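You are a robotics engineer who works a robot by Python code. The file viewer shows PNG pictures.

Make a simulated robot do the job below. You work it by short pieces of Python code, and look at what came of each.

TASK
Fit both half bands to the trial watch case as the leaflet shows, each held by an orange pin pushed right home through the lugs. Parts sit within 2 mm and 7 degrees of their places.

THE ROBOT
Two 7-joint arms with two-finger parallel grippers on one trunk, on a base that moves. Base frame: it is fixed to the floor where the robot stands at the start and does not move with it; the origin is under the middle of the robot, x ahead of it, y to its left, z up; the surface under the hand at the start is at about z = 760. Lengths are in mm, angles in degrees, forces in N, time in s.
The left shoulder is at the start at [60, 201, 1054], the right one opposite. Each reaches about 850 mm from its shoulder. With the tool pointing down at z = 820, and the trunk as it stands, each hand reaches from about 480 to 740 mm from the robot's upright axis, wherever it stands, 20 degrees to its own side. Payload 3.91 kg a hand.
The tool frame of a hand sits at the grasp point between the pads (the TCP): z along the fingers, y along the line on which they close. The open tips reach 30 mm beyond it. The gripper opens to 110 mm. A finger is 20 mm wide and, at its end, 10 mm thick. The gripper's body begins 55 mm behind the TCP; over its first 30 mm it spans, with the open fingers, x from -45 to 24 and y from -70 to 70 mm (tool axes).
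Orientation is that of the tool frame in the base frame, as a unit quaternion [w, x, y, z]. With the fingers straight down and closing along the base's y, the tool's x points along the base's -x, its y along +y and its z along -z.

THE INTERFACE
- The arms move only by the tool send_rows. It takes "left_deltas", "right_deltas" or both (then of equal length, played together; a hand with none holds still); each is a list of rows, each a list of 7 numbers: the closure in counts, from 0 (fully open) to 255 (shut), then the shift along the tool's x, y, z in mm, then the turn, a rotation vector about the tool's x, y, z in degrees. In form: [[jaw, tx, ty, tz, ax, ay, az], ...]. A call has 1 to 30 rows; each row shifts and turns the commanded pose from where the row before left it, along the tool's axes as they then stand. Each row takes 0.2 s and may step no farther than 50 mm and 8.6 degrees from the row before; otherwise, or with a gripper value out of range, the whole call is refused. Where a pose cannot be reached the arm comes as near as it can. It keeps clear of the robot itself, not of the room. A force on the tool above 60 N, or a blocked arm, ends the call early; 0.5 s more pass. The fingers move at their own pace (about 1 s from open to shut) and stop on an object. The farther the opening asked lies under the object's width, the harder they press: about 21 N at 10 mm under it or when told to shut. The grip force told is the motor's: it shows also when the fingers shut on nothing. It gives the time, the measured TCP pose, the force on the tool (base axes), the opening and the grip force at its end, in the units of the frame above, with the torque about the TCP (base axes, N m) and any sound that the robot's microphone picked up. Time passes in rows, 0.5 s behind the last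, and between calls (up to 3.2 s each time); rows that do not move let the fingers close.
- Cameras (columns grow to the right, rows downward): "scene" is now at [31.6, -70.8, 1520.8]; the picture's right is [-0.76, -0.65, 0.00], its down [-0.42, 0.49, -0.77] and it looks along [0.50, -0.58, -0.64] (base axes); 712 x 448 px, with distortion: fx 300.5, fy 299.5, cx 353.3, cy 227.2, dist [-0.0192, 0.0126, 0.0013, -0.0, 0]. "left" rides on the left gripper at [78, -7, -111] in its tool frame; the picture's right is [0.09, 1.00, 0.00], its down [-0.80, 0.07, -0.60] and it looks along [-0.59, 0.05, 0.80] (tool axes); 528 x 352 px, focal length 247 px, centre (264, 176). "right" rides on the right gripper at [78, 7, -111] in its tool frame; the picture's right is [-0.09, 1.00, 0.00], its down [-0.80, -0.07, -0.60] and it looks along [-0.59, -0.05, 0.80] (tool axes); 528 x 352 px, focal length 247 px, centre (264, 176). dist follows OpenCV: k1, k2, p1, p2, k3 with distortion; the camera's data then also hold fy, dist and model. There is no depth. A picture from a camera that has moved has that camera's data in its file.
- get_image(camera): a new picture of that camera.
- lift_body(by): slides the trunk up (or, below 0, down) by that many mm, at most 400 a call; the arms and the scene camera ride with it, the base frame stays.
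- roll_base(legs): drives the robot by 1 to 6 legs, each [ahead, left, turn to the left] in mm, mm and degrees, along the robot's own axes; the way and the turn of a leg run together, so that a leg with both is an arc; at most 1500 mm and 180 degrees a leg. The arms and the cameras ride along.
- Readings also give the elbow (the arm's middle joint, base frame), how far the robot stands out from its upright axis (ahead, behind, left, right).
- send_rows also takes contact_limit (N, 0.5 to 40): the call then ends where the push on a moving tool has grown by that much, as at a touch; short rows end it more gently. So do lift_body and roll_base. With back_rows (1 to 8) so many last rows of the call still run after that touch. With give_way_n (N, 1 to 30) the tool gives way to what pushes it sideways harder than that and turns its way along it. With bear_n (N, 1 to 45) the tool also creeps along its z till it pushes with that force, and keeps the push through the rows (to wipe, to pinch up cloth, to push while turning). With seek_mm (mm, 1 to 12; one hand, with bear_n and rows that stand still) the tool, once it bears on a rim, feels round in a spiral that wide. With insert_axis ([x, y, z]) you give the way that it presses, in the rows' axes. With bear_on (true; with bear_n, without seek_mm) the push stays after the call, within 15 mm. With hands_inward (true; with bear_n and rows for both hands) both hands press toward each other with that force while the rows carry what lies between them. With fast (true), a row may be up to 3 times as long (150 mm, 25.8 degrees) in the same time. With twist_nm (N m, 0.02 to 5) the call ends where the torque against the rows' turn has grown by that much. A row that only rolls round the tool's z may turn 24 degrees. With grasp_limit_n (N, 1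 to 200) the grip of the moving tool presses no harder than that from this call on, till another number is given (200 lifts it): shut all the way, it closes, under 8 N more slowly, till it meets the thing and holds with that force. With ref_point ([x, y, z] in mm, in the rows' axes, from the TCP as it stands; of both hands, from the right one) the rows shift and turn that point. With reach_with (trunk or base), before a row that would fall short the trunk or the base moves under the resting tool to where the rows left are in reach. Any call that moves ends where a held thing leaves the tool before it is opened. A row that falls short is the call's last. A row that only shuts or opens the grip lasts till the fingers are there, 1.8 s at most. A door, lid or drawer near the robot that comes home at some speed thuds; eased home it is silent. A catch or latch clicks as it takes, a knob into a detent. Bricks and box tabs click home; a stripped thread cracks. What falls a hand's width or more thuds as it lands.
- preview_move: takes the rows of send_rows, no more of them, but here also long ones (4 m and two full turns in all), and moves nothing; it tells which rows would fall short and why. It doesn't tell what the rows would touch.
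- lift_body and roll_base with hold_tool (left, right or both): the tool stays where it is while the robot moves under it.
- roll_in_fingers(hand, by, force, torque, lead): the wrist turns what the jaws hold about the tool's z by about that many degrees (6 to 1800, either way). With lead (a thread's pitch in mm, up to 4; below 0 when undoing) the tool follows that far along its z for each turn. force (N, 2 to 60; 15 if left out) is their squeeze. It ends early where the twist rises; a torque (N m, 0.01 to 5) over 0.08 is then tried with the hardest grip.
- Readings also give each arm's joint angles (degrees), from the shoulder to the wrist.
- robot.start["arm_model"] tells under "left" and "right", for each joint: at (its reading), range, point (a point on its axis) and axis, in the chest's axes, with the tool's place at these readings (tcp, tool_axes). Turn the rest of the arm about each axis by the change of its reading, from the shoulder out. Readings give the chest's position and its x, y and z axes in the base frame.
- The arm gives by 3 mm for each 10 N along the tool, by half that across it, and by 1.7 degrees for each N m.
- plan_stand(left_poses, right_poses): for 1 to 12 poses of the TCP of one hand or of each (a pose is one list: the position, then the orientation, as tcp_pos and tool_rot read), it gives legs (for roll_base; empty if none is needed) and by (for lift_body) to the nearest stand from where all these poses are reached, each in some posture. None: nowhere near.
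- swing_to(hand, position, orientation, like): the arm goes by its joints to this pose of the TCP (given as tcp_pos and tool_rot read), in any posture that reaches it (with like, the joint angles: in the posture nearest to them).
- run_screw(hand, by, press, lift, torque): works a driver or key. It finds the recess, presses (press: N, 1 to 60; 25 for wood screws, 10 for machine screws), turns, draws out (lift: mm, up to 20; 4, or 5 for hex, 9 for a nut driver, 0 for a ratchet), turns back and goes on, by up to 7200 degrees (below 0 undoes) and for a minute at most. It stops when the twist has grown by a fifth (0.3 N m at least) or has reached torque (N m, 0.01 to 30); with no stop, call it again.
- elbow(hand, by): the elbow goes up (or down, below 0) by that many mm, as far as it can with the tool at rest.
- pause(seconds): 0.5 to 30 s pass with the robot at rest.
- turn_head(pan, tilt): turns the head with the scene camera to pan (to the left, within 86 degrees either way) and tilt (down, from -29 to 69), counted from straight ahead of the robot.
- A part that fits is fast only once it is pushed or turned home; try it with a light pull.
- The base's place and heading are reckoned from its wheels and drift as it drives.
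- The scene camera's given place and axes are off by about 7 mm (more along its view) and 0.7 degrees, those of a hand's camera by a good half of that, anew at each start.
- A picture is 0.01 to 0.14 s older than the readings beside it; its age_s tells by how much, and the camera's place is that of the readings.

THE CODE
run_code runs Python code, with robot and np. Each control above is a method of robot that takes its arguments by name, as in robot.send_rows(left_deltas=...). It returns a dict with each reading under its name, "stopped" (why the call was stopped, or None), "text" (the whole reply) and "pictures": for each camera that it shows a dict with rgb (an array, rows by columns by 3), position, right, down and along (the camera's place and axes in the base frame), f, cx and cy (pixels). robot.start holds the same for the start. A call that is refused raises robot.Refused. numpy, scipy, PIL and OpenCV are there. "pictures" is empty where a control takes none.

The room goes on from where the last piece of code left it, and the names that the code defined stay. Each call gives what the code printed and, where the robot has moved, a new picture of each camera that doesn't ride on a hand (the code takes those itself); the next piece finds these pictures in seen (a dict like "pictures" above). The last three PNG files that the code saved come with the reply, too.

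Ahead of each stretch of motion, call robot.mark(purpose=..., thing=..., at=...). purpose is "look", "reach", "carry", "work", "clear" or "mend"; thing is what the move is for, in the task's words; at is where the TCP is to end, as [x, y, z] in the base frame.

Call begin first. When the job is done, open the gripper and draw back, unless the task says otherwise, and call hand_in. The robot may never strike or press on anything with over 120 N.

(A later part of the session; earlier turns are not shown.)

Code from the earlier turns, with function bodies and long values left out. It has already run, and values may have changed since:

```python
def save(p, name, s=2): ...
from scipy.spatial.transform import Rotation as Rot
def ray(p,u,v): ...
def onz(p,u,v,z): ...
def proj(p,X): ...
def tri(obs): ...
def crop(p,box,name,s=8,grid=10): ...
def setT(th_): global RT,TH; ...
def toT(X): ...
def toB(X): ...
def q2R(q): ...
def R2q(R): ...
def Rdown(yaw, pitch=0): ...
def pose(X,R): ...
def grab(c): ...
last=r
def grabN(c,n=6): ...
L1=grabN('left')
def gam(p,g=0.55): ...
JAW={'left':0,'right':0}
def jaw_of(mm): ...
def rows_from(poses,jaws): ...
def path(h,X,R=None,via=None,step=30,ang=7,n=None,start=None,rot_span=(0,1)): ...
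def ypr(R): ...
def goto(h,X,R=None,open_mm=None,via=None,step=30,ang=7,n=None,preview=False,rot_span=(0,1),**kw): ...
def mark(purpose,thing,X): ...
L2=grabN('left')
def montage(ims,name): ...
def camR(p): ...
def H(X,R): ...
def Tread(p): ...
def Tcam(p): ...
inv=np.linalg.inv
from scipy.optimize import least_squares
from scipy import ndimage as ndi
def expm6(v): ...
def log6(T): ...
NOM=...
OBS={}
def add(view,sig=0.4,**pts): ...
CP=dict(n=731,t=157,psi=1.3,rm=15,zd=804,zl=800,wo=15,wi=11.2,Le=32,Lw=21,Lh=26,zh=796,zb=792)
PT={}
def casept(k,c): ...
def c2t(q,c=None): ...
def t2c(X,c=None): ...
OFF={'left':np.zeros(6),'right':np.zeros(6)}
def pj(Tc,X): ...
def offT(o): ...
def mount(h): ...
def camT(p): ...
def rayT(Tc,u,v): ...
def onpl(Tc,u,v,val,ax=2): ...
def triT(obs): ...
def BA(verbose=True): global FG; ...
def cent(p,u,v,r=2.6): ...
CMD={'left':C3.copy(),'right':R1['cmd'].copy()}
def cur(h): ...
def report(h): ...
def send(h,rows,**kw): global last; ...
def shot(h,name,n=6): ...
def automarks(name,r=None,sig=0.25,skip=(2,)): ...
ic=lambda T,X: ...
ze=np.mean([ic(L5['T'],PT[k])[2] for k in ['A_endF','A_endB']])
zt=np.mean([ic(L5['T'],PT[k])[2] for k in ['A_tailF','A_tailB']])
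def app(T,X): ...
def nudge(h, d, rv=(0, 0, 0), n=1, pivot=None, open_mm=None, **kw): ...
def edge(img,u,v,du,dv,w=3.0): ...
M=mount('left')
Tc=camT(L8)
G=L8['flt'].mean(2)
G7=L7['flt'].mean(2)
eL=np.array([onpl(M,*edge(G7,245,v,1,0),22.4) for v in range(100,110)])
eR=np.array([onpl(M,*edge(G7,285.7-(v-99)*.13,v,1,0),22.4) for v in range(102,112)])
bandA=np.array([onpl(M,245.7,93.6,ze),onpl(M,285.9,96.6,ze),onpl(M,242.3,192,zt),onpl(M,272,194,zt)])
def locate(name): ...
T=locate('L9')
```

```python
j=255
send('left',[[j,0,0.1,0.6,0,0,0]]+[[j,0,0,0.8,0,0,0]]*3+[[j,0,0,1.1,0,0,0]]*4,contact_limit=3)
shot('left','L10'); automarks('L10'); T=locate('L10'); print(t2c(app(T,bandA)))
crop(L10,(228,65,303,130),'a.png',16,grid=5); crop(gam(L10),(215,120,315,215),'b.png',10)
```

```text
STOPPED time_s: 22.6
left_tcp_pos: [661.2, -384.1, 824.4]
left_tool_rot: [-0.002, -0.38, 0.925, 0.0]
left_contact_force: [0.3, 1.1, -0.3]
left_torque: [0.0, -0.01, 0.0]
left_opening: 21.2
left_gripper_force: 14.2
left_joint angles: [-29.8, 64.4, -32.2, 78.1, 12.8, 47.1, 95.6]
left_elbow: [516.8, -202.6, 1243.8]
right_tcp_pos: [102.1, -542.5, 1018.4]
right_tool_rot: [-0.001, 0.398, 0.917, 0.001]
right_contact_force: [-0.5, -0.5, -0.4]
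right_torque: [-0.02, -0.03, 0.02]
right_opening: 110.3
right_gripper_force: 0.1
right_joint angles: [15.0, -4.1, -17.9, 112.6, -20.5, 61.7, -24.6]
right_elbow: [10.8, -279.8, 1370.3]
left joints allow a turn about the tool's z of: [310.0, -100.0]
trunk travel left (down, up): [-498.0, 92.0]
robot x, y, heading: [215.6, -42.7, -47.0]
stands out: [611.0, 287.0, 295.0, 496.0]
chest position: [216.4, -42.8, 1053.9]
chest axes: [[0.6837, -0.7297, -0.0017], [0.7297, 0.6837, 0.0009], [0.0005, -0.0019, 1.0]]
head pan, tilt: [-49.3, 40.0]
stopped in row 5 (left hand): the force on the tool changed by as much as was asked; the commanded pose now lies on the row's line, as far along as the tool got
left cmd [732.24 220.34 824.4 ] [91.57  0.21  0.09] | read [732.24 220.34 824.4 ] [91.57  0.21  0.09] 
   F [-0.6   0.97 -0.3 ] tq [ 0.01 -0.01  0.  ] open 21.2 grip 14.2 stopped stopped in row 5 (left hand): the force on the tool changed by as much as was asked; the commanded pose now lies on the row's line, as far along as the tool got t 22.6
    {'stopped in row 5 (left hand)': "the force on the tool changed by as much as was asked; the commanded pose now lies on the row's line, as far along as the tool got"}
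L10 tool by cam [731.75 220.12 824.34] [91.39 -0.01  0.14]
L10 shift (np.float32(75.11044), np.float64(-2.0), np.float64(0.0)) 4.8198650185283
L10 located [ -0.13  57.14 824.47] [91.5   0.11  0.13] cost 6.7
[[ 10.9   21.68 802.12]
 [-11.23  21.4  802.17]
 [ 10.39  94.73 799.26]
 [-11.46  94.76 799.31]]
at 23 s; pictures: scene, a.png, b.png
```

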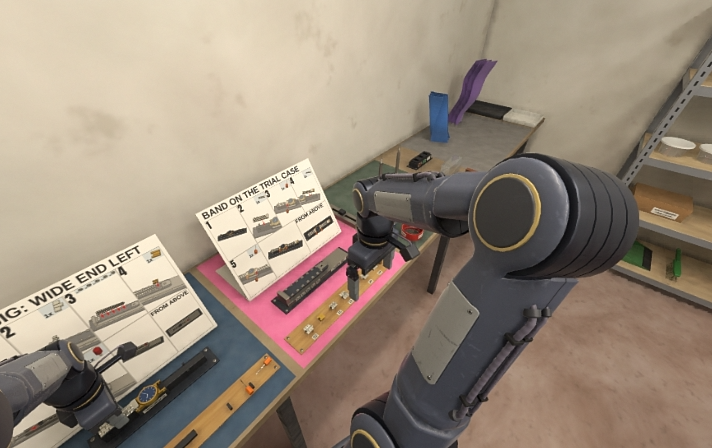

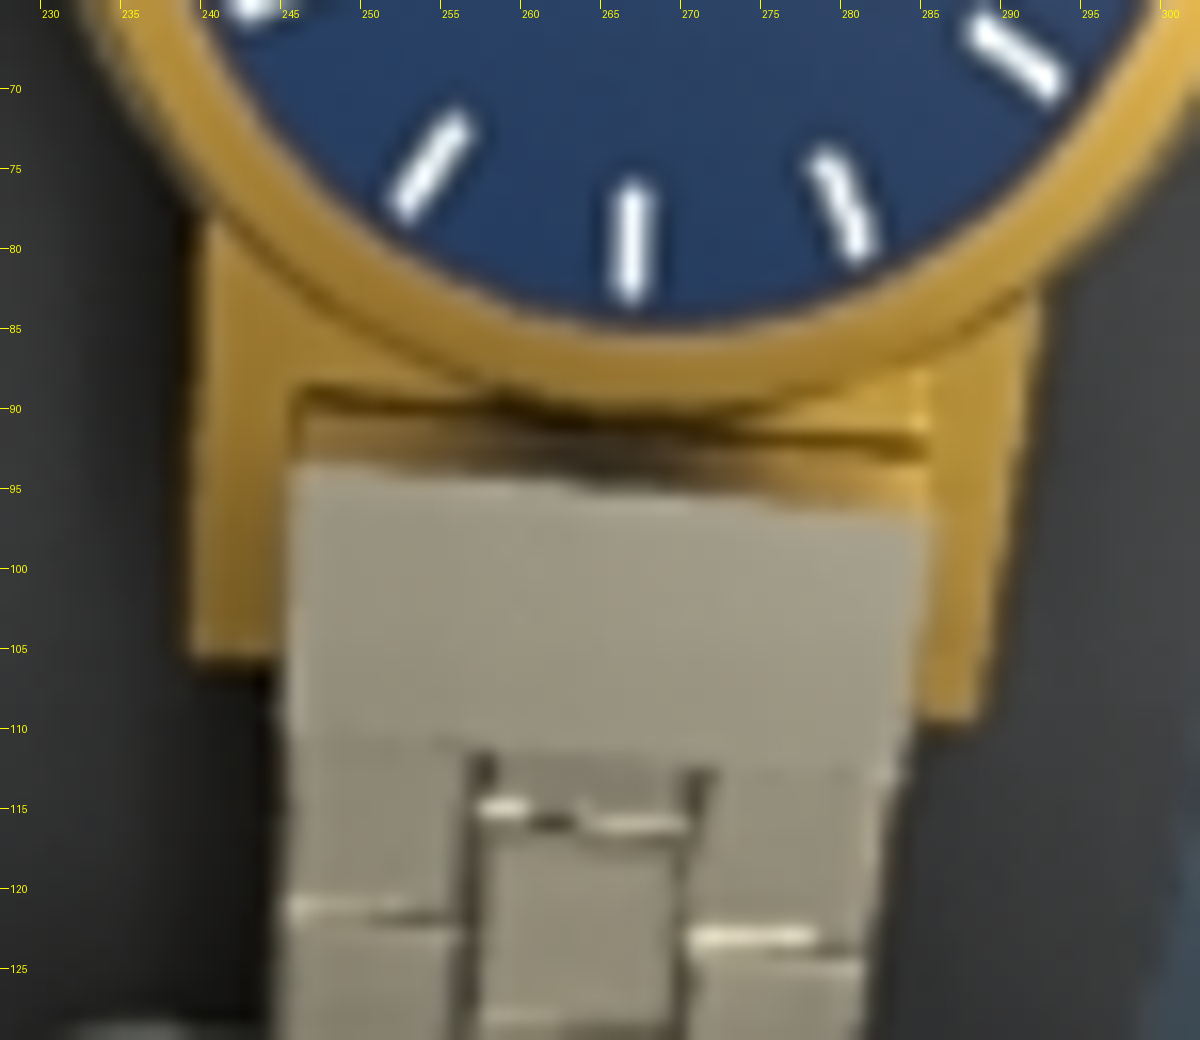

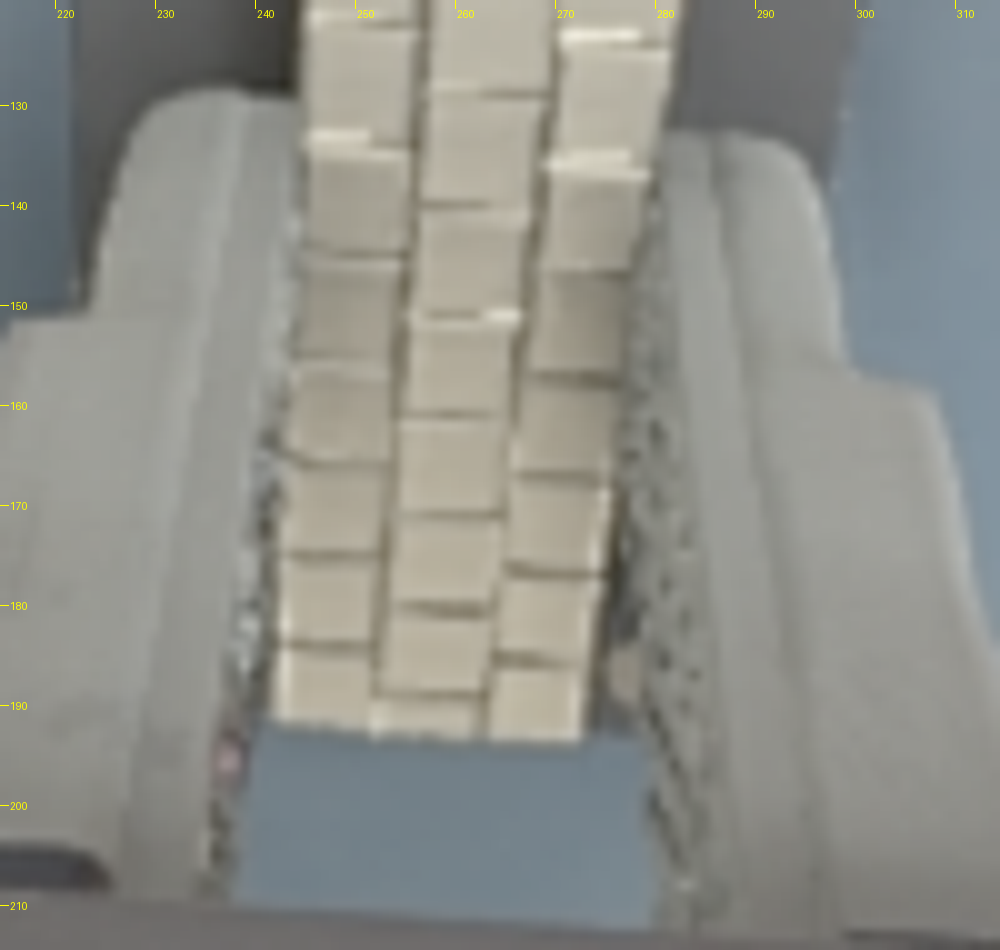

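```python
def lugcheck(p,side=1):
    Tc=camT(p); G=p['flt'][...,0]; out={}
    for n,sn in (('oB',1),('oF',-1)):
        e=[]
        for y in np.arange(16.5,30,0.5):
            u,v=pj(Tc,c2t([sn*CP['wo'],side*y,CP['zl']])); e.append(t2c(onpl(Tc,*edge(G,u,v,1,0),CP['zl']))[0])
        out[n]=np.mean(e)
    for n,sn in (('eB',1),('eF',-1)):
        e=[]
        for x in (12.6,13.1,13.6):
            u,v=pj(Tc,c2t([sn*x,side*CP['Le'],CP['zl']])); e.append(t2c(onpl(Tc,*edge(G,u,v,0,1),CP['zl']))[1])
        out[n]=np.mean(e)
    print({k:round(float(v),2) for k,v in out.items()},'mid',round((out['oB']+out['oF'])/2,3))
for p in (L8,L9,L10): lugcheck(p)
M=mount('left')
for p in (L5,L6,L9,L10):
    img=p['flt'][...,0] if p is L6 else p['flt'][...,2]
    e=[np.mean([onpl(M,*edge(img,*pj(M,[x,s*11,22.4]),1,0),22.4)[1] for x in np.arange(27,34.5,.5)]) for s in(-1,1)]
    print(p['name'],np.array(e),np.mean(e))
montage([crop(L9,(238,84,256,108),'t1.jpg',24,5),crop(L9,(276,86,294,110),'t1.jpg',24,5),crop(L10,(238,84,256,108),'t1.jpg',24,5),crop(L10,(276,86,294,110),'t1.jpg',24,5)],'a.png')
```

```text
{'oB': 14.71, 'oF': -14.64, 'eB': 31.03, 'eF': 31.04} mid 0.037
{'oB': 14.74, 'oF': -14.61, 'eB': 31.01, 'eF': 30.97} mid 0.068
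{'oB': 14.71, 'oF': -14.61, 'eB': 31.06, 'eF': 31.13} mid 0.048
L5 [-11.16  11.06] -0.04856209560553992
L6 [-11.11  11.06] -0.025732157847838444
L9 [-11.2   11.08] -0.05653866244684025
L10 [-11.16  11.08] -0.03932019805575404
at 23 s; pictures: a.png
```

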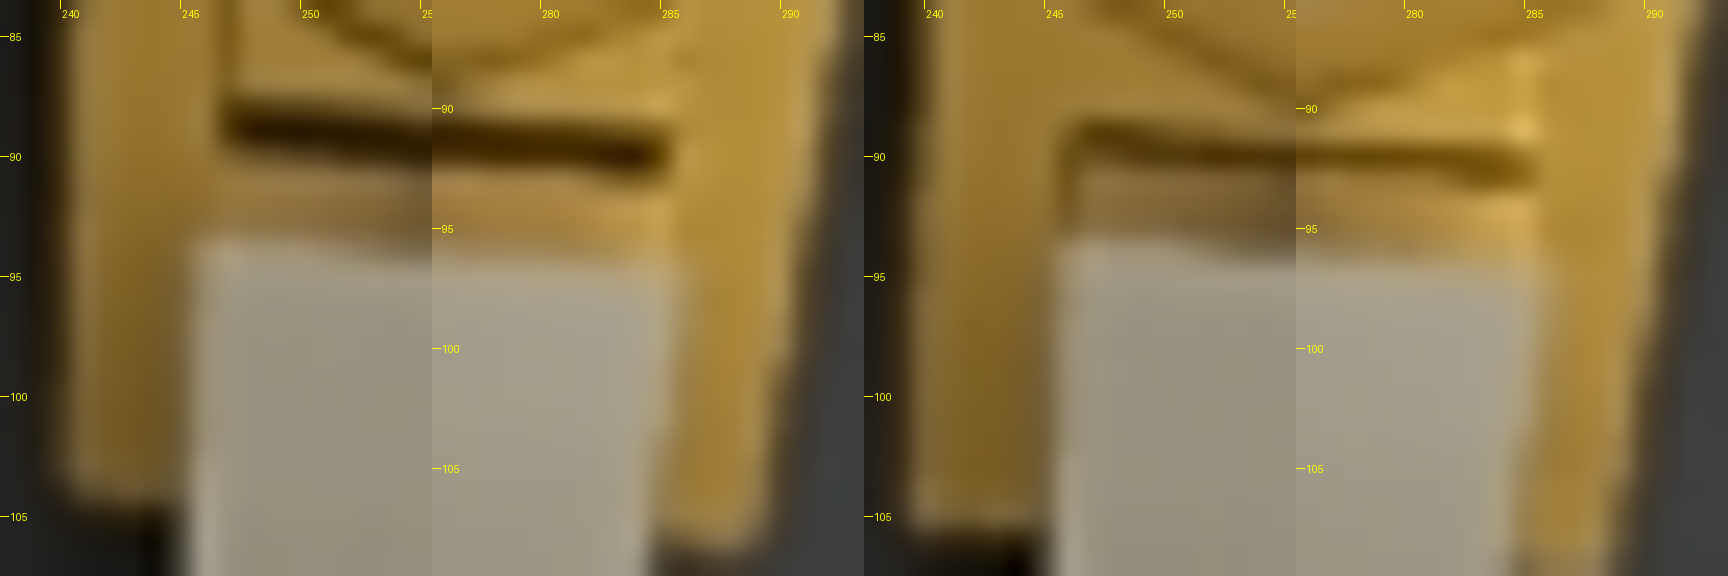

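```python
def send(h,rows,**kw):
    global last
    last=robot.send_rows(**{h+'_deltas':rows},**kw); JAW[h]=rows[-1][0]
    Ts=[CMD[h]]
    for r_ in rows:
        T0=Ts[-1]
        for f in np.linspace(0.1,1,10): Ts.append(T0@expm6(np.array(r_[1:],float)*f))
    CMD[h]=Ts[-1]
    Tm=inv(offT(OFF[h]))@H(toT(last[h+'_tcp_pos']),RT.T@q2R(last[h+'_tool_rot']))
    if last['stopped']:
        CMD[h]=min(Ts,key=lambda T:np.linalg.norm(log6(inv(T)@Tm)))
    if any(k in kw for k in('bear_n','give_way_n')): CMD[h]=Tm
    report(h); return last
def report(h):
    X,R=cur(h)
    print(h,'cmd',X,ypr(R),'| read',toT(last[h+'_tcp_pos']),ypr(RT.T@q2R(last[h+'_tool_rot'])),'\n   F',toT(last[h+'_contact_force']),'tq',toT(last[h+'_torque']),'open',last[h+'_opening'],'grip',last[h+'_gripper_force'],'t',last['time_s'])
    ex={k:(toT(v) if 'mean force' in k else v) for k,v in last.items() if k not in robot.start and k not in('pictures',) and 'joints allow' not in k}
    if ex: print('   ',ex)
send('left',[[255,-0.1,-0.42,0,0,0,0.25],[255,0,0,0.1,0,0,0]]+[[255,0,0,0.7,0,0,0]]*3+[[255,0,0,1.1,0,0,0]]*4,contact_limit=3)
shot('left','L11'); automarks('L11'); T=locate('L11'); print(t2c(app(T,bandA))); lugcheck(L11)
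crop(L11,(228,65,303,130),'a.png',14,grid=5)
```

```text
left cmd [732.65 220.45 824.3 ] [91.32  0.21  0.09] | read [732.45 220.42 824.3 ] [90.95  0.02  0.26] 
   F [0.2 0.5 0.5] tq [-0.05 -0.02 -0.05] open 21.2 grip 14.7 t 23.8
    {'stopped in row 4 (left hand)': "the force on the tool changed by as much as was asked; the commanded pose now lies on the row's line, as far along as the tool got"}
L11 tool by cam [731.64 220.98 824.11] [90.88  0.08  0.18]
L11 shift (np.float32(76.59419), np.float64(-2.5), np.float64(0.0)) 4.8278103827567
L11 located [  0.12  57.22 824.09] [90.96  0.06  0.22] cost 4.5
[[ 10.79  21.69 801.68]
 [-11.34  21.61 801.77]
 [ 10.96  94.74 798.89]
 [-10.89  94.97 798.97]]
{'oB': 14.77, 'oF': -14.55, 'eB': 30.93, 'eF': 30.94} mid 0.107
at 24 s; pictures: scene, a.png
```

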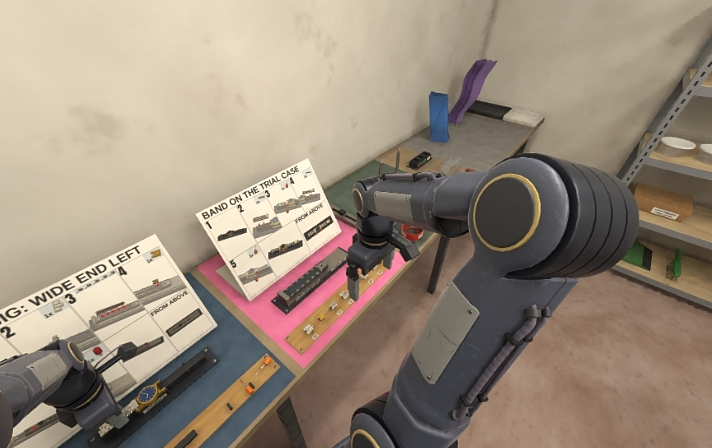

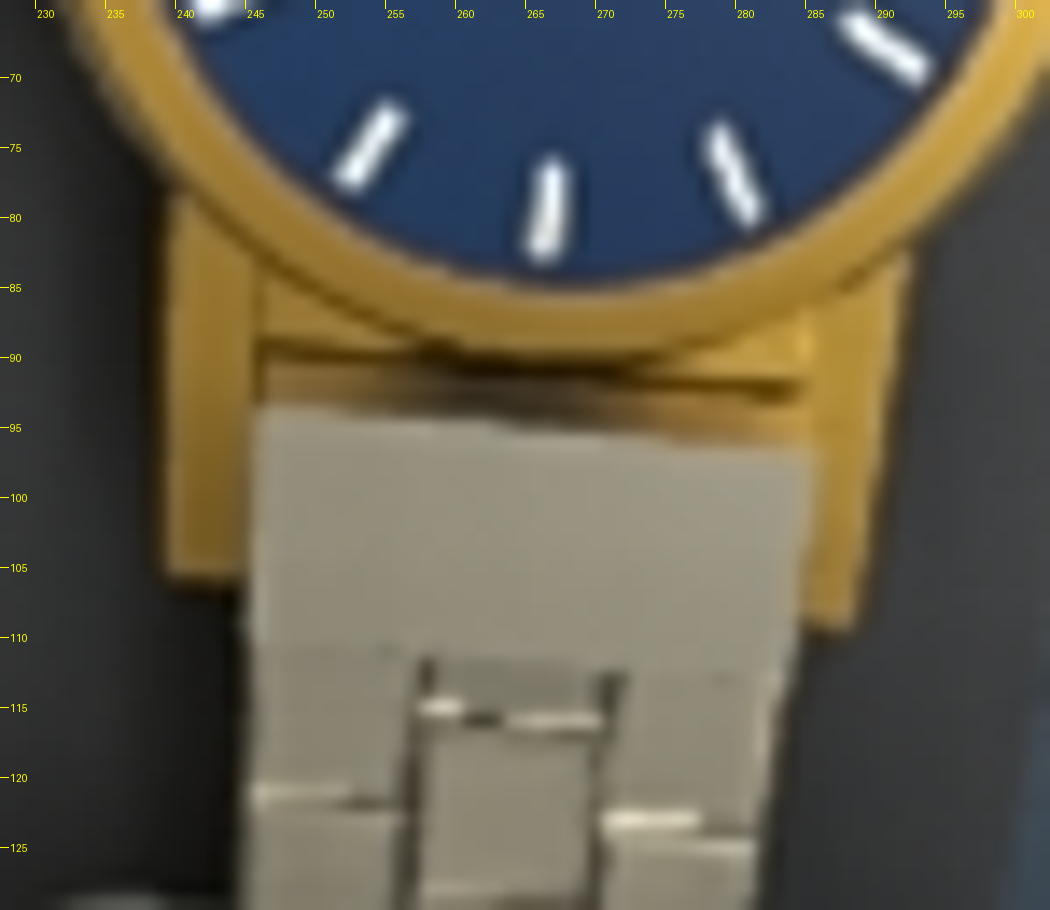

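```python
send('left',[[255,0,-0.1,-0.6,0,0,0]])
shot('left','L12'); automarks('L12'); T=locate('L12'); print(t2c(app(T,bandA))); lugcheck(L12)
crop(L12,(228,65,303,130),'a.png',14,grid=5)
```

```text
left cmd [732.75 220.45 824.9 ] [91.32  0.21  0.09] | read [732.45 220.42 824.3 ] [90.95  0.02  0.26] 
   F [-0.58  0.41 -0.3 ] tq [-0.01 -0.04  0.  ] open 21.2 grip 14.3 t 24.1
L12 tool by cam [731.68 220.94 824.13] [90.9   0.07  0.18]
L12 shift (np.float32(75.92875), np.float64(-2.5), np.float64(0.5)) 4.810025037005925
L12 located [  0.16  57.24 824.09] [90.98  0.05  0.22] cost 6.5
[[ 10.84  21.71 801.67]
 [-11.3   21.64 801.76]
 [ 10.99  94.77 798.9 ]
 [-10.86  95.   798.98]]
{'oB': 14.77, 'oF': -14.55, 'eB': 30.94, 'eF': 30.95} mid 0.113
at 24 s; pictures: scene, a.png
```

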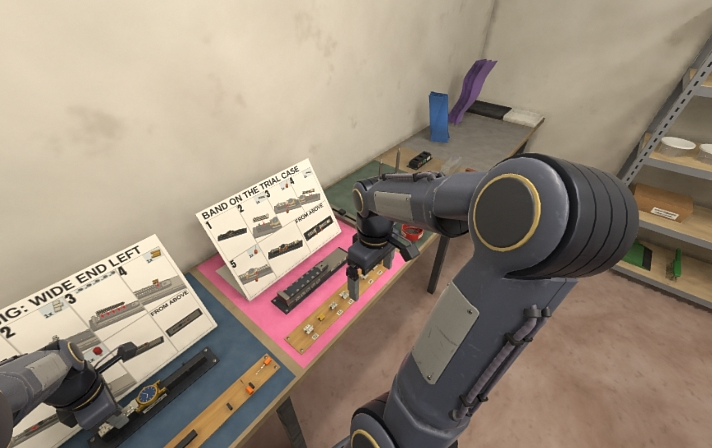

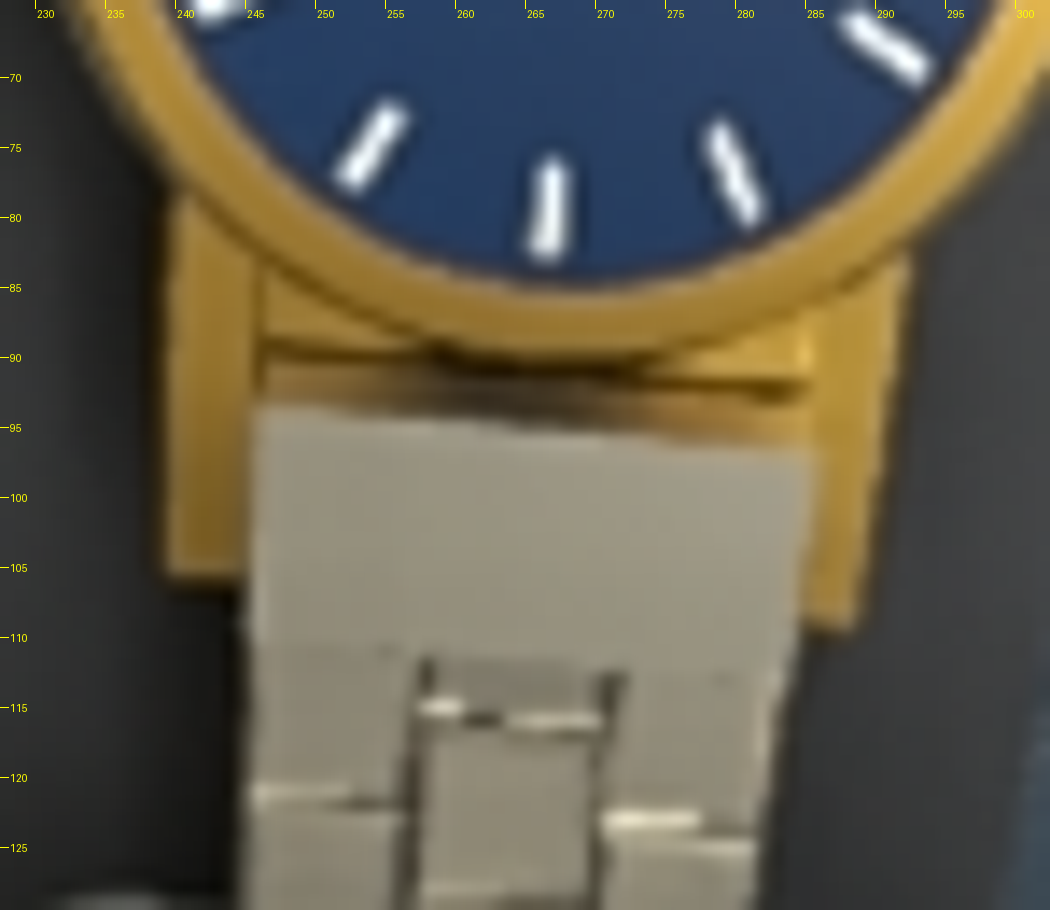

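```python
shot('left','L12'); automarks('L12'); T=locate('L12'); print(t2c(app(T,bandA))); lugcheck(L12)
crop(L12,(228,65,303,130),'a.png',10,grid=5)
```

```text
L12 tool by cam [731.68 220.94 824.13] [90.9   0.07  0.18]
L12 shift (np.float32(76.3021), np.float64(-2.5), np.float64(0.5)) 4.810025037005925
L12 located [  0.16  57.24 824.09] [90.98  0.05  0.22] cost 6.4
[[ 10.84  21.71 801.67]
 [-11.3   21.64 801.76]
 [ 10.99  94.77 798.9 ]
 [-10.86  95.   798.98]]
{'oB': 14.77, 'oF': -14.54, 'eB': 30.94, 'eF': 30.94} mid 0.115
at 24 s; pictures: a.png
```

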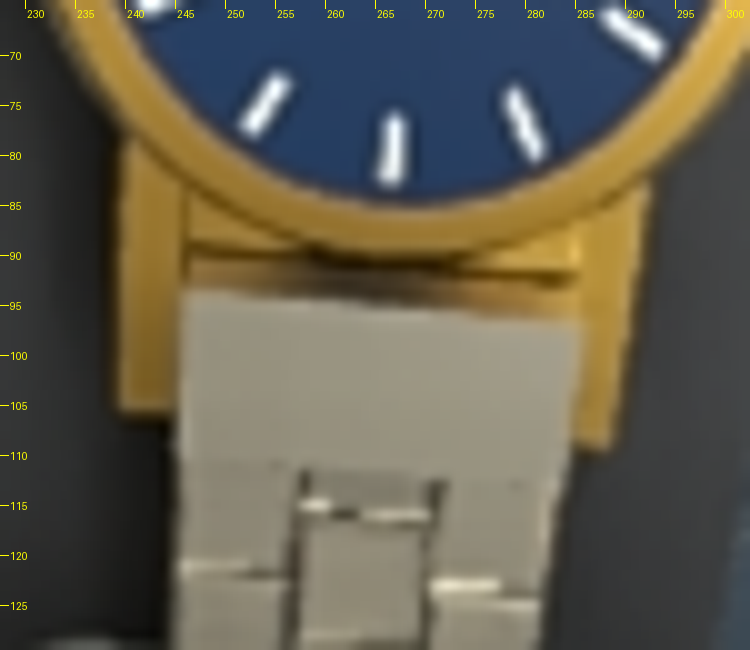

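```python
last=robot.pause(seconds=0.5); report('left')
shot('left','L12'); automarks('L12'); T=locate('L12'); print(t2c(app(T,bandA))); lugcheck(L12)
crop(L12,(228,65,303,130),'a.png',10,grid=5)
```

```text
left cmd [732.75 220.45 824.9 ] [91.32  0.21  0.09] | read [732.66 220.35 824.4 ] [90.95 -0.04  0.11] 
   F [0.19 0.64 0.3 ] tq [-0.01  0.01  0.01] open 21.2 grip 15.0 t 24.6
    {'left_mean force': array([-0.05, -0.14, -0.41]), 'right_mean force': array([ 0.04, -0.12, -0.03])}
L12 tool by cam [731.9  220.91 824.3 ] [90.9   0.01  0.14]
L12 shift (np.float32(77.46068), np.float64(-2.5), np.float64(0.5)) 4.810025037005925
L12 located [  0.33  57.12 824.44] [90.97  0.01  0.13] cost 4.9
[[ 11.04  21.61 802.02]
 [-11.09  21.54 802.07]
 [ 11.2   94.67 799.29]
 [-10.65  94.9  799.34]]
{'oB': 14.75, 'oF': -14.54, 'eB': 30.96, 'eF': 30.95} mid 0.105
at 25 s; pictures: scene, a.png
```

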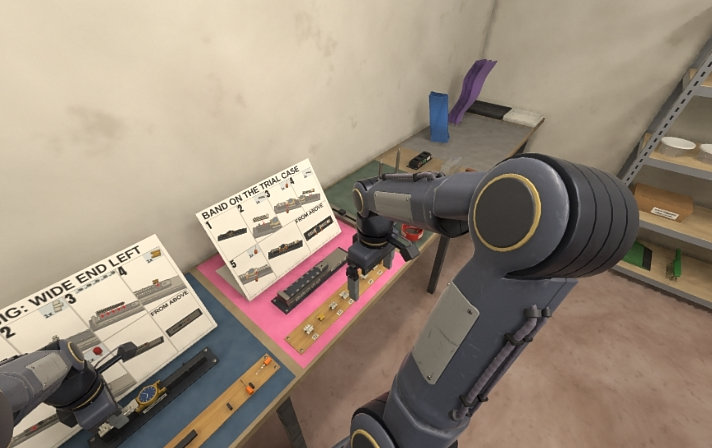

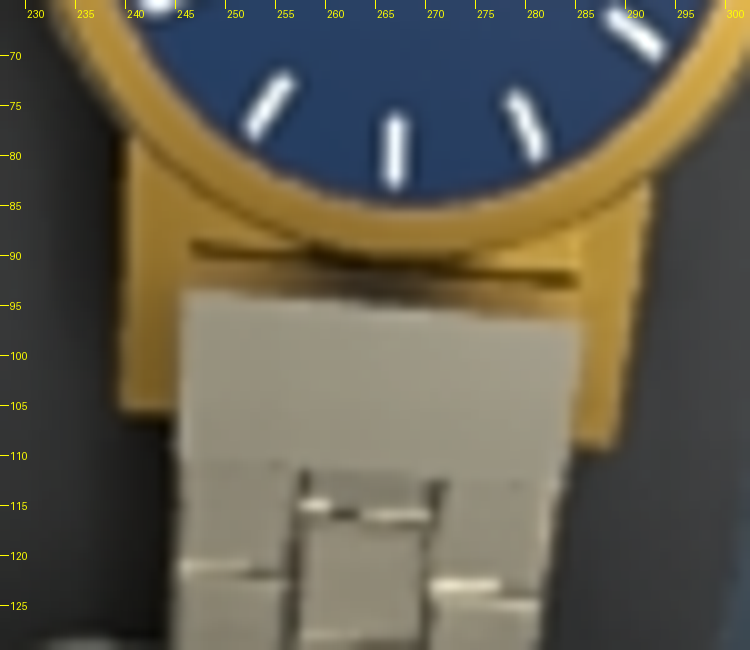

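```python
send('left',[[255,0,-0.15,0,0,0,0],[255,0,0,0.3,0,0,0]]+[[255,0,0,0.7,0,0,0]]*3+[[255,0,0,1.1,0,0,0]]*4,contact_limit=3)
shot('left','L13'); automarks('L13'); T=locate('L13'); print(t2c(app(T,bandA))); lugcheck(L13)
crop(L13,(228,65,303,130),'a.png',14,grid=5)
```

```text
left cmd [732.89 220.43 818.1 ] [91.32  0.21  0.09] | read [732.98 221.42 817.1 ] [90.95  0.02  0.26] 
   F [-1.39 -0.61  0.6 ] tq [0.01 0.   0.  ] open 21.2 grip 14.1 t 26.8
L13 tool by cam [731.75 221.92 818.49] [91.07 -0.05  0.19]
L13 shift (np.float32(77.89007), np.float64(-2.5), np.float64(-1.5)) 5.013933182143585
L13 located [  0.46  57.97 818.18] [91.03  0.01  0.22] cost 8.1
[[ 11.17  22.47 795.75]
 [-10.96  22.37 795.83]
 [ 11.25  95.52 793.02]
 [-10.6   95.73 793.11]]
{'oB': 14.78, 'oF': -14.55, 'eB': 31.11, 'eF': 30.97} mid 0.114
at 27 s; pictures: scene, a.png
```

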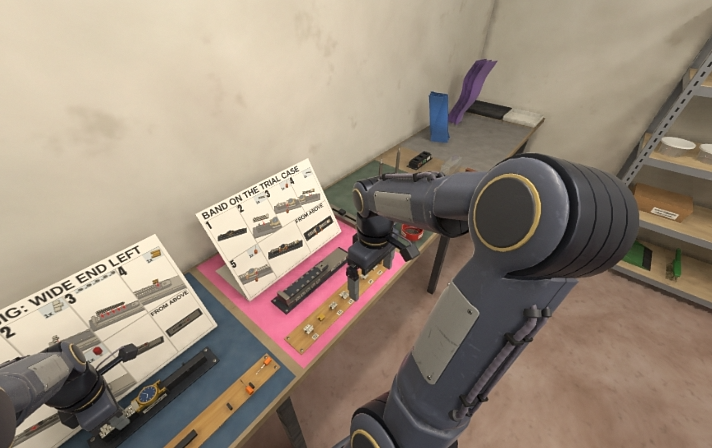

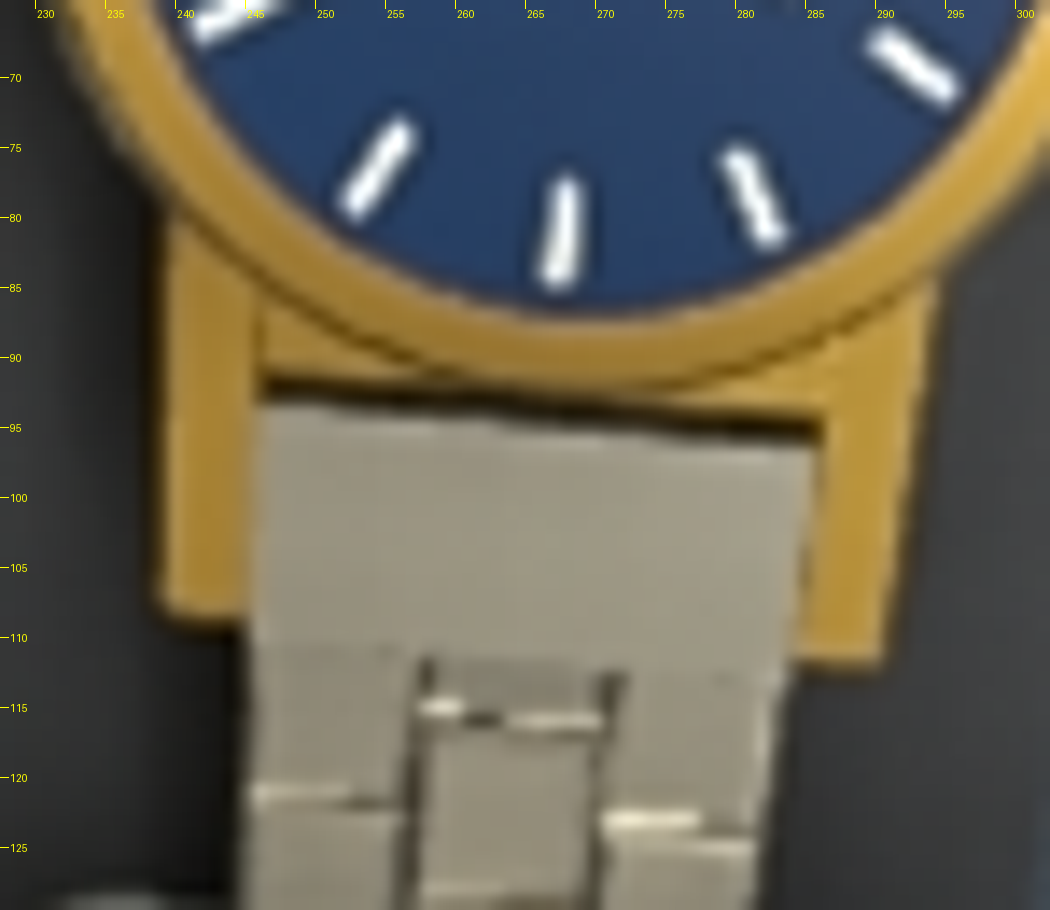

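```python
send('left',[[255,0.5,0,0.3,0,0,0],[255,0.5,0,0.3,0,0,0],[255,0.1,0,0.4,0,0,0],[255,0,0,0.4,0,0,0],[255,0,0,0,0,0,0],[255,0,0,0,0,0,0]],contact_limit=3)
shot('left','L14'); automarks('L14'); T=locate('L14'); print(t2c(app(T,bandA))); lugcheck(L14)
crop(L14,(228,65,303,130),'a.png',14,grid=5)
print('link back edge',onpl(M,264.3,111.6,22.4),onpl(M,265.8,95.1,22.4))
```

```text
left cmd [732.92 219.33 816.7 ] [91.32  0.21  0.09] | read [731.94 220.61 818.1 ] [91.06 -0.04  0.11] 
   F [-0.14 -0.15  1.1 ] tq [ 0.06 -0.01 -0.01] open 21.2 grip 14.6 t 28.1
    {'left_mean force': array([-0.27, -0.14,  0.93]), 'right_mean force': array([-0.22, -0.22, -0.13])}
L14 tool by cam [732.12 220.71 816.62] [91.01 -0.07  0.14]
L14 shift (np.float32(75.36586), np.float64(-3.0), np.float64(-2.5)) 5.015362998701557
L14 located [  0.16  57.02 817.46] [91.05 -0.02  0.14] cost 9.0
[[ 10.91  21.53 795.02]
 [-11.22  21.42 795.08]
 [ 10.98  94.59 792.33]
 [-10.87  94.79 792.38]]
{'oB': 14.66, 'oF': -14.61, 'eB': 31.12, 'eF': 30.91} mid 0.024
link back edge [26.05 -0.16 22.4 ] [35.55 -0.2  22.4 ]
at 28 s; pictures: scene, a.png
```

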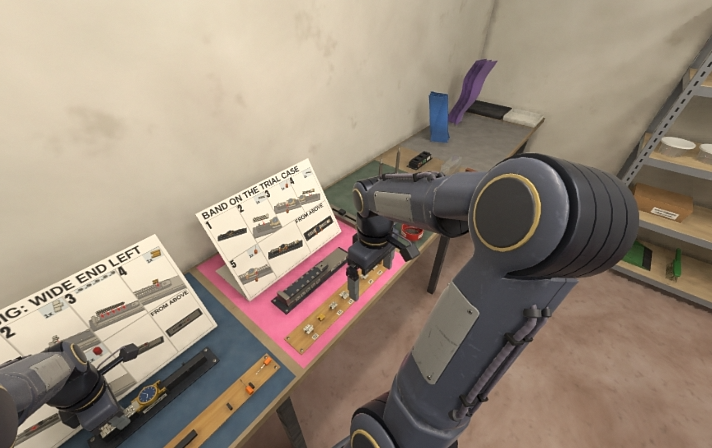

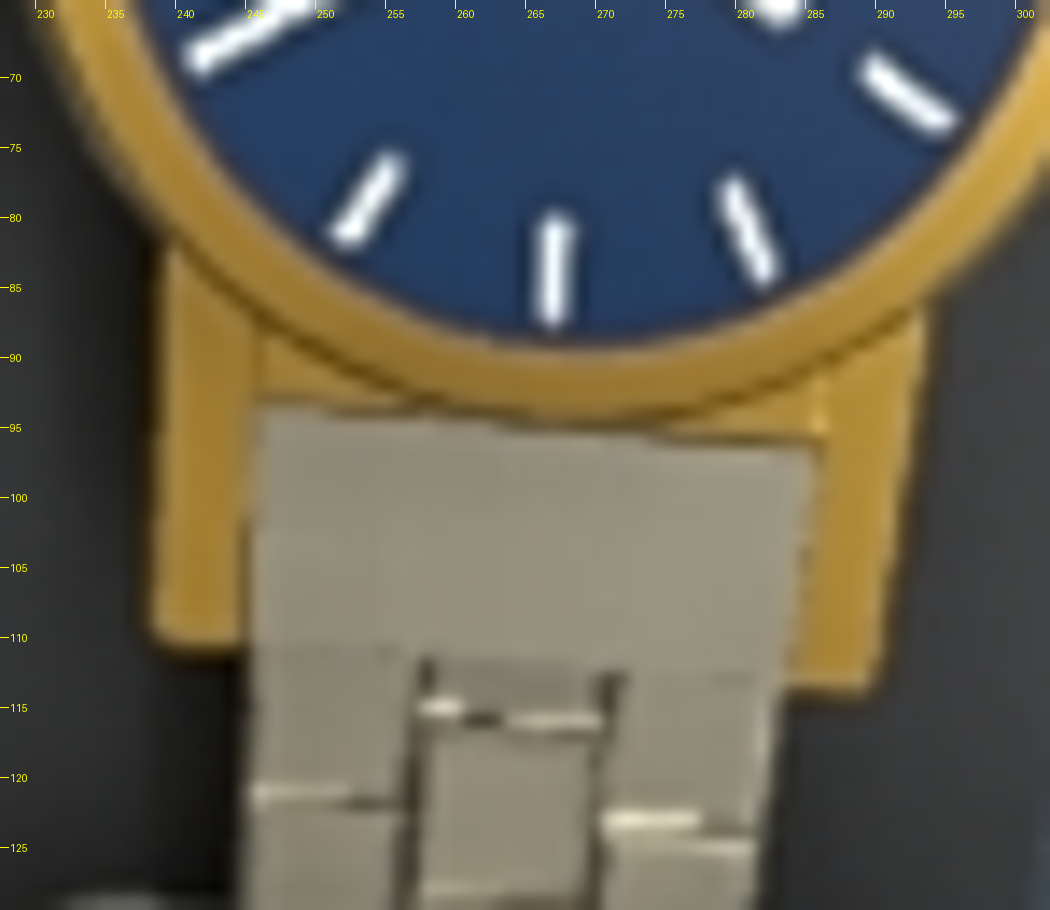

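```python
X0,_=cur('left')
mark('clear','plain half band',X0+[0,0,22])
send('left',[[jaw_of(28),0,0,0,0,0,0],[jaw_of(28),0,0,-4,0,0,0],[jaw_of(28),0,0,-9,0,0,0],[jaw_of(28),0,0,-9,0,0,0]])
shot('left','L15'); automarks('L15'); T=locate('L15')
crop(gam(L15,.7),(215,50,315,200),'a.png',8)
hf=triT([(L1,164.6,47),(L2,148,149.6)]); print(hf,PT['pin2tip'])
d=PT['pin2tip']-hf[0]; yaw2=np.degrees(np.arctan2(d[1],d[0])); print(yaw2,np.linalg.norm(d))
g2=hf[0]-16*d/np.linalg.norm(d); g2[2]=795; print(g2)
goto('left',g2+[0,0,35],Rdown(yaw2),preview=True)
```

```text
left cmd [732.95 219.41 838.7 ] [91.32  0.21  0.09] | read [731.61 220.1  839.5 ] [91.06  0.3  -0.13] 
   F [ 0.42  0.16 -0.3 ] tq [ 0.    0.   -0.01] open 28.1 grip 0.1 t 29.5
L15 tool by cam [730.94 221.48 840.25] [90.95  0.24 -0.18]
L15 shift (np.float32(70.64701), np.float64(-2.5), np.float64(-1.0)) 4.408773393446784
L15 located [ -0.02  56.73 839.28] [91.04  0.26 -0.13] cost 14.1
(array([608.33, -56.66, 770.35]), array([0.13, 0.13])) [604.47 -27.65 767.59]
97.59009470556713 29.389938219709038
[610.44 -72.45 795.  ]
13 every row is in reach
at 30 s; pictures: scene, a.png
```

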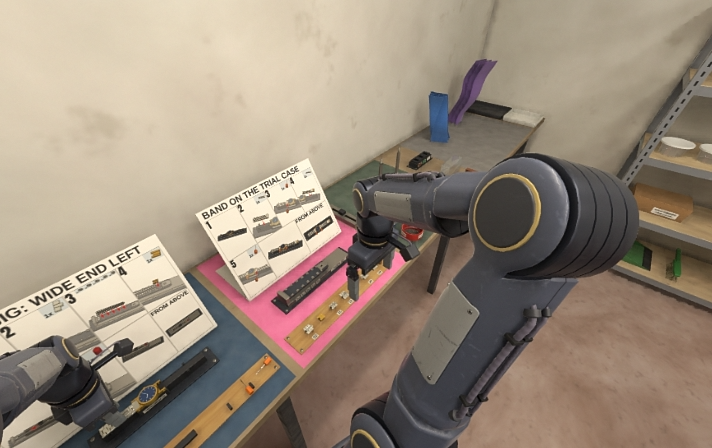

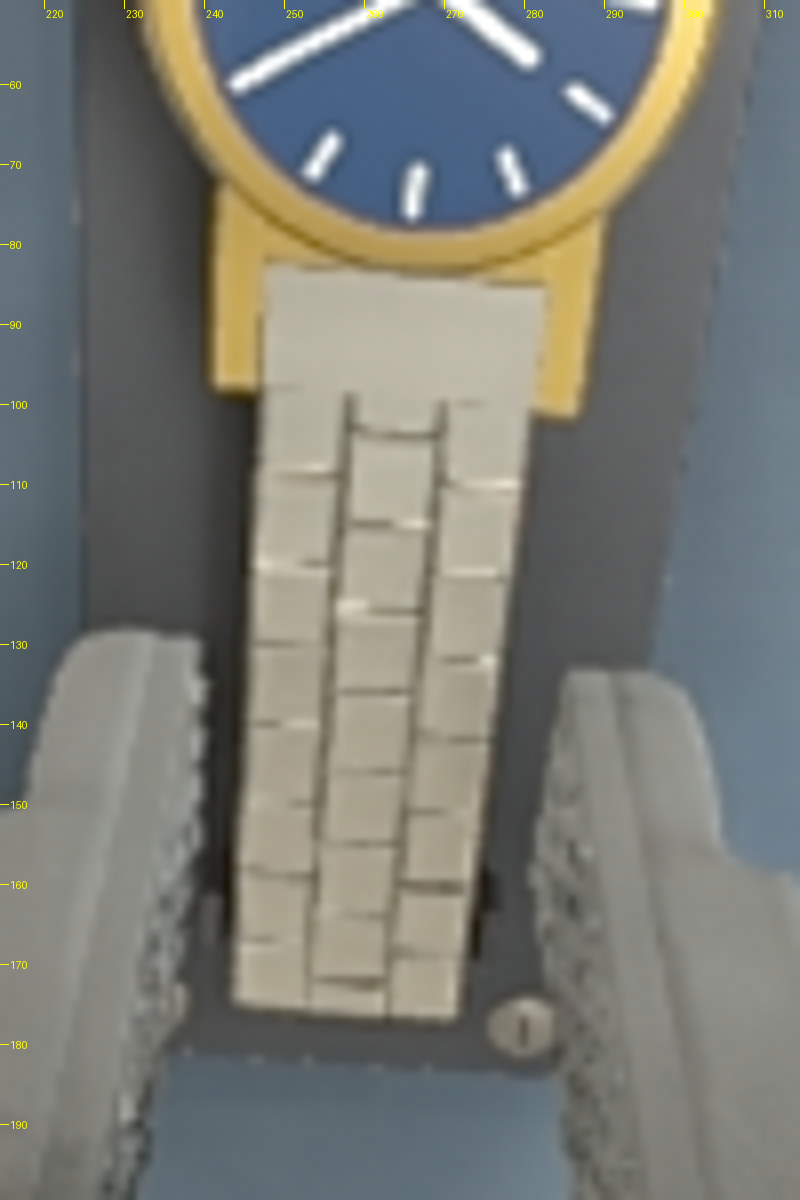

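```python
mark('reach','orange pin',g2)
goto('left',[652,-22,850],Rdown(96),via=[[700,100,868]],step=40)
shot('left','L16')
goto('left',g2+[0,0,28],Rdown(yaw2),via=[[618,-66,845]],step=22)
shot('left','L17'); save(L16,'a.png',2); save(L17,'b.png',2)
crop(L17,(205,85,325,215),'c.png',10)
```

```text
left cmd [652. -22. 850.] [96.  0.  0.] | read [650.85 -21.92 849.9 ] [95.68 -0.37 -0.29] 
   F [ 0.36 -0.2  -0.2 ] tq [ 0.03 -0.01 -0.03] open 28.1 grip 0.0 t 31.6
L16 tool by cam [648.18 -21.76 849.1 ] [95.63 -0.45 -0.15]
left cmd [610.44 -72.45 823.  ] [97.59  0.    0.  ] | read [607.92 -71.45 821.3 ] [97.21 -0.41 -0.19] 
   F [ 0.02 -0.57 -0.6 ] tq [-0.02 -0.01  0.02] open 28.1 grip 0.1 t 33.1
L17 tool by cam [606.31 -72.25 821.42] [97.06 -0.46 -0.15]
at 33 s; pictures: scene, a.png, b.png, c.png
```

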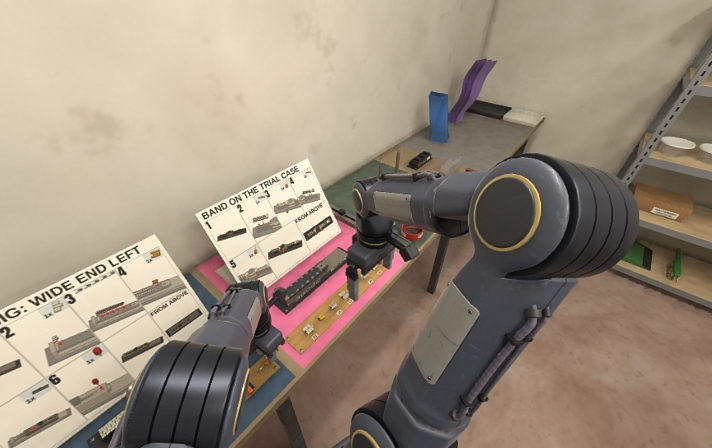

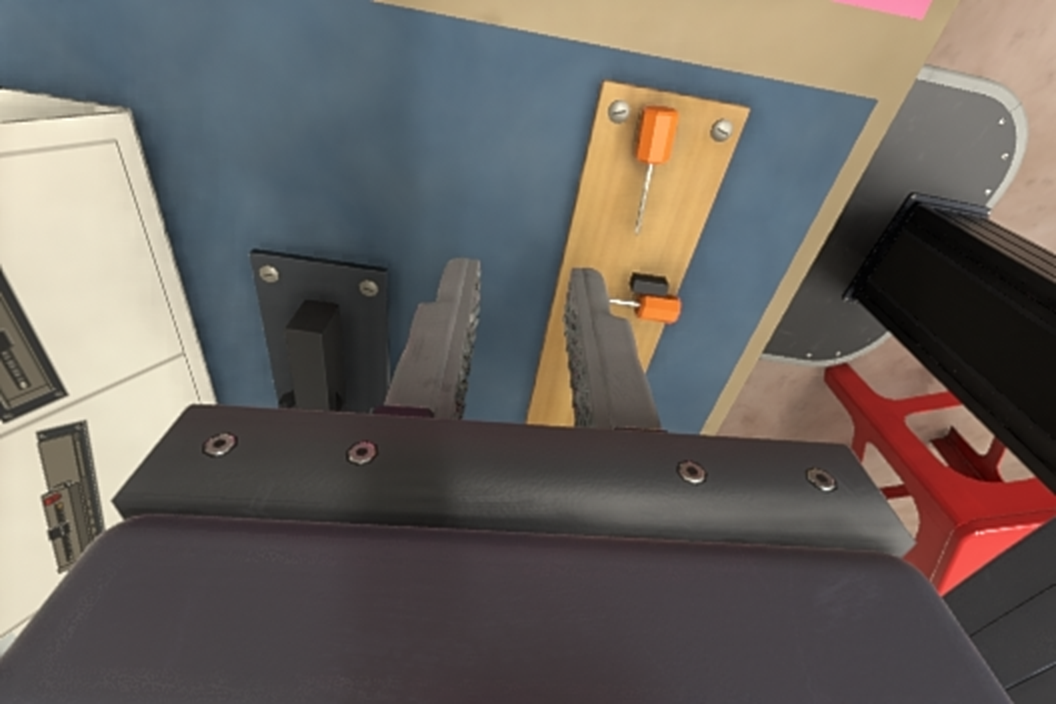

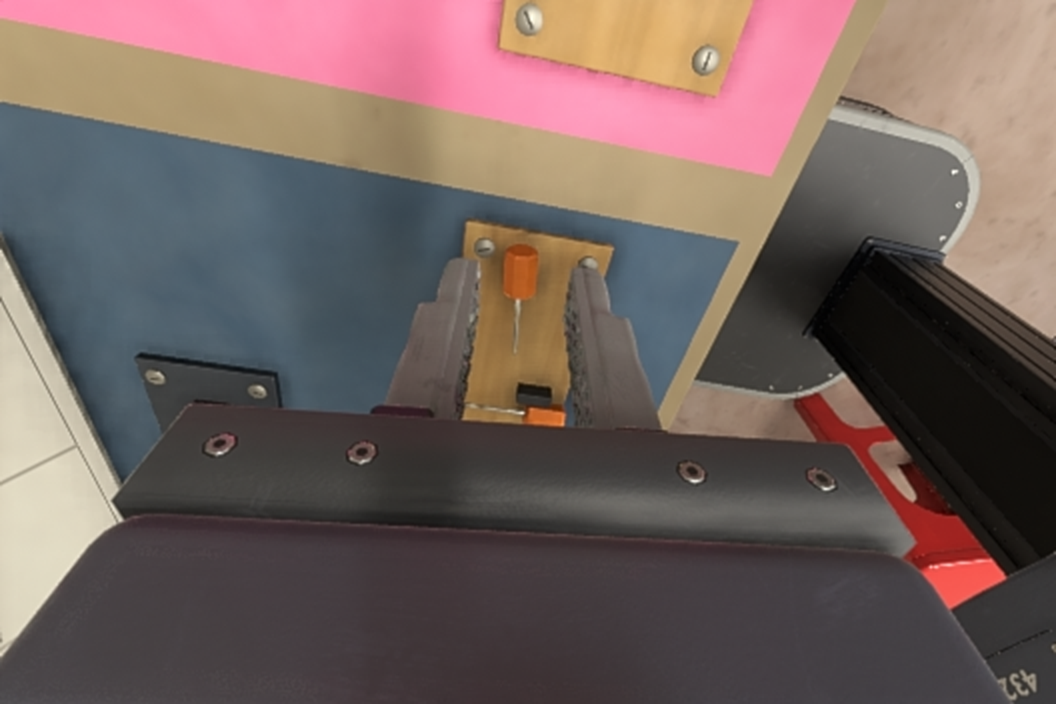

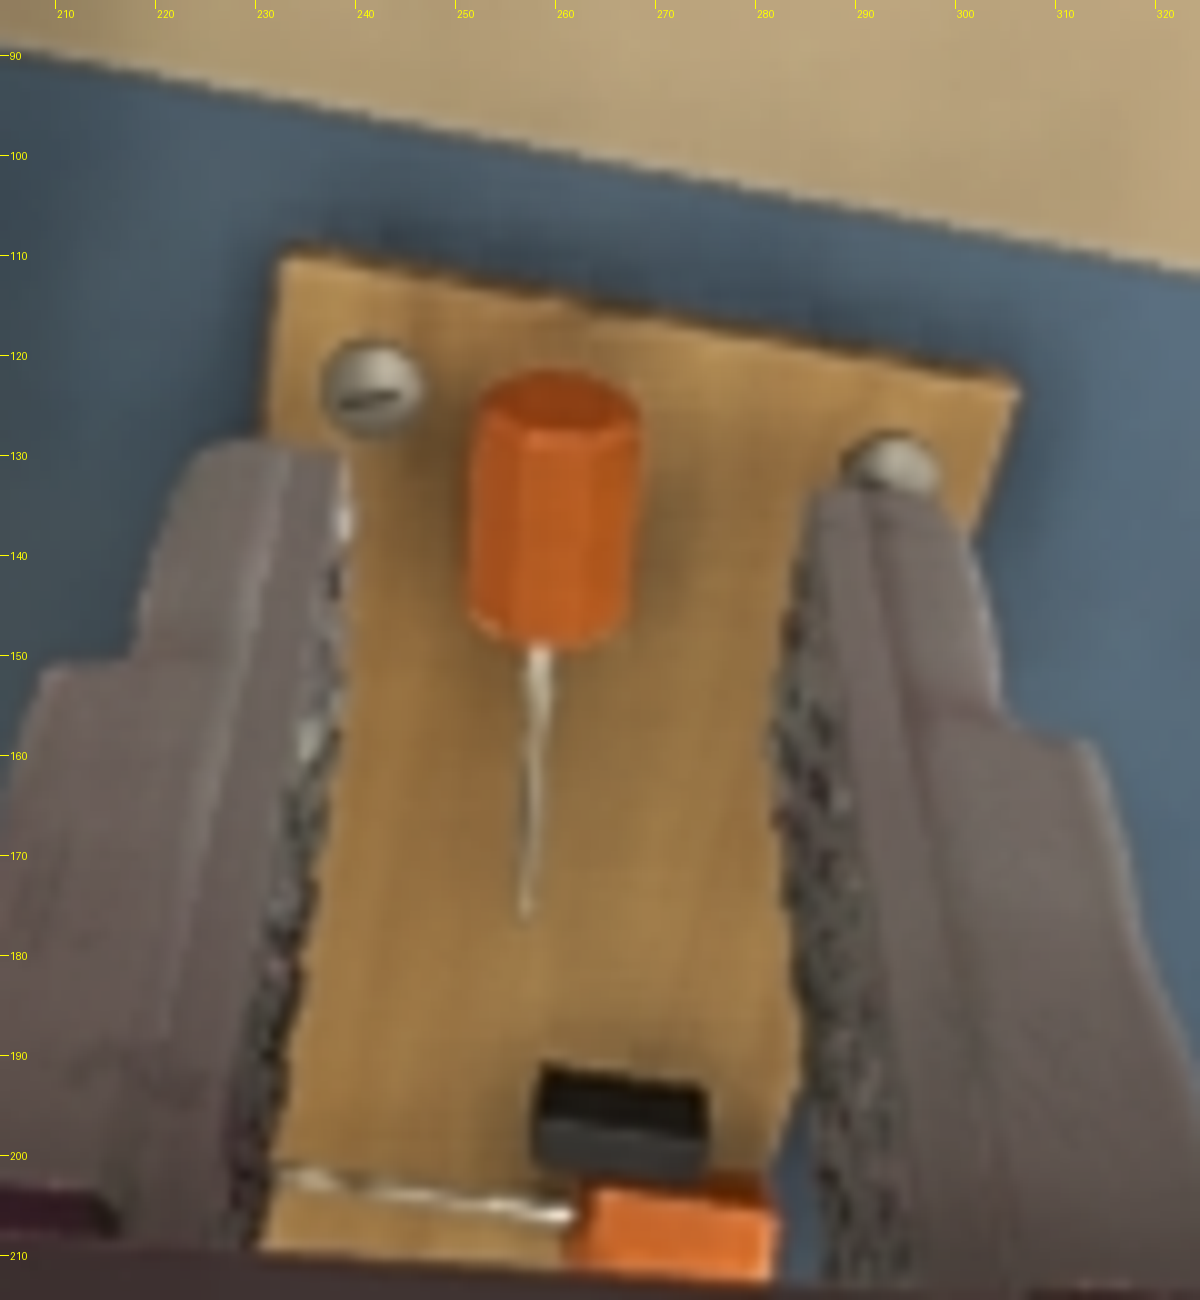

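```python
crop(L16,(285,32,385,125),'a.png',13,grid=5)
crop(L16,(295,128,350,168),'b.png',20,grid=5)
montage([crop(gam(L16),(120,118,200,165),'t1.jpg',10),crop(gam(L17),(62,168,145,210),'t1.jpg',10)],'c.png')
```

```text
at 33 s; pictures: a.png, b.png, c.png
```

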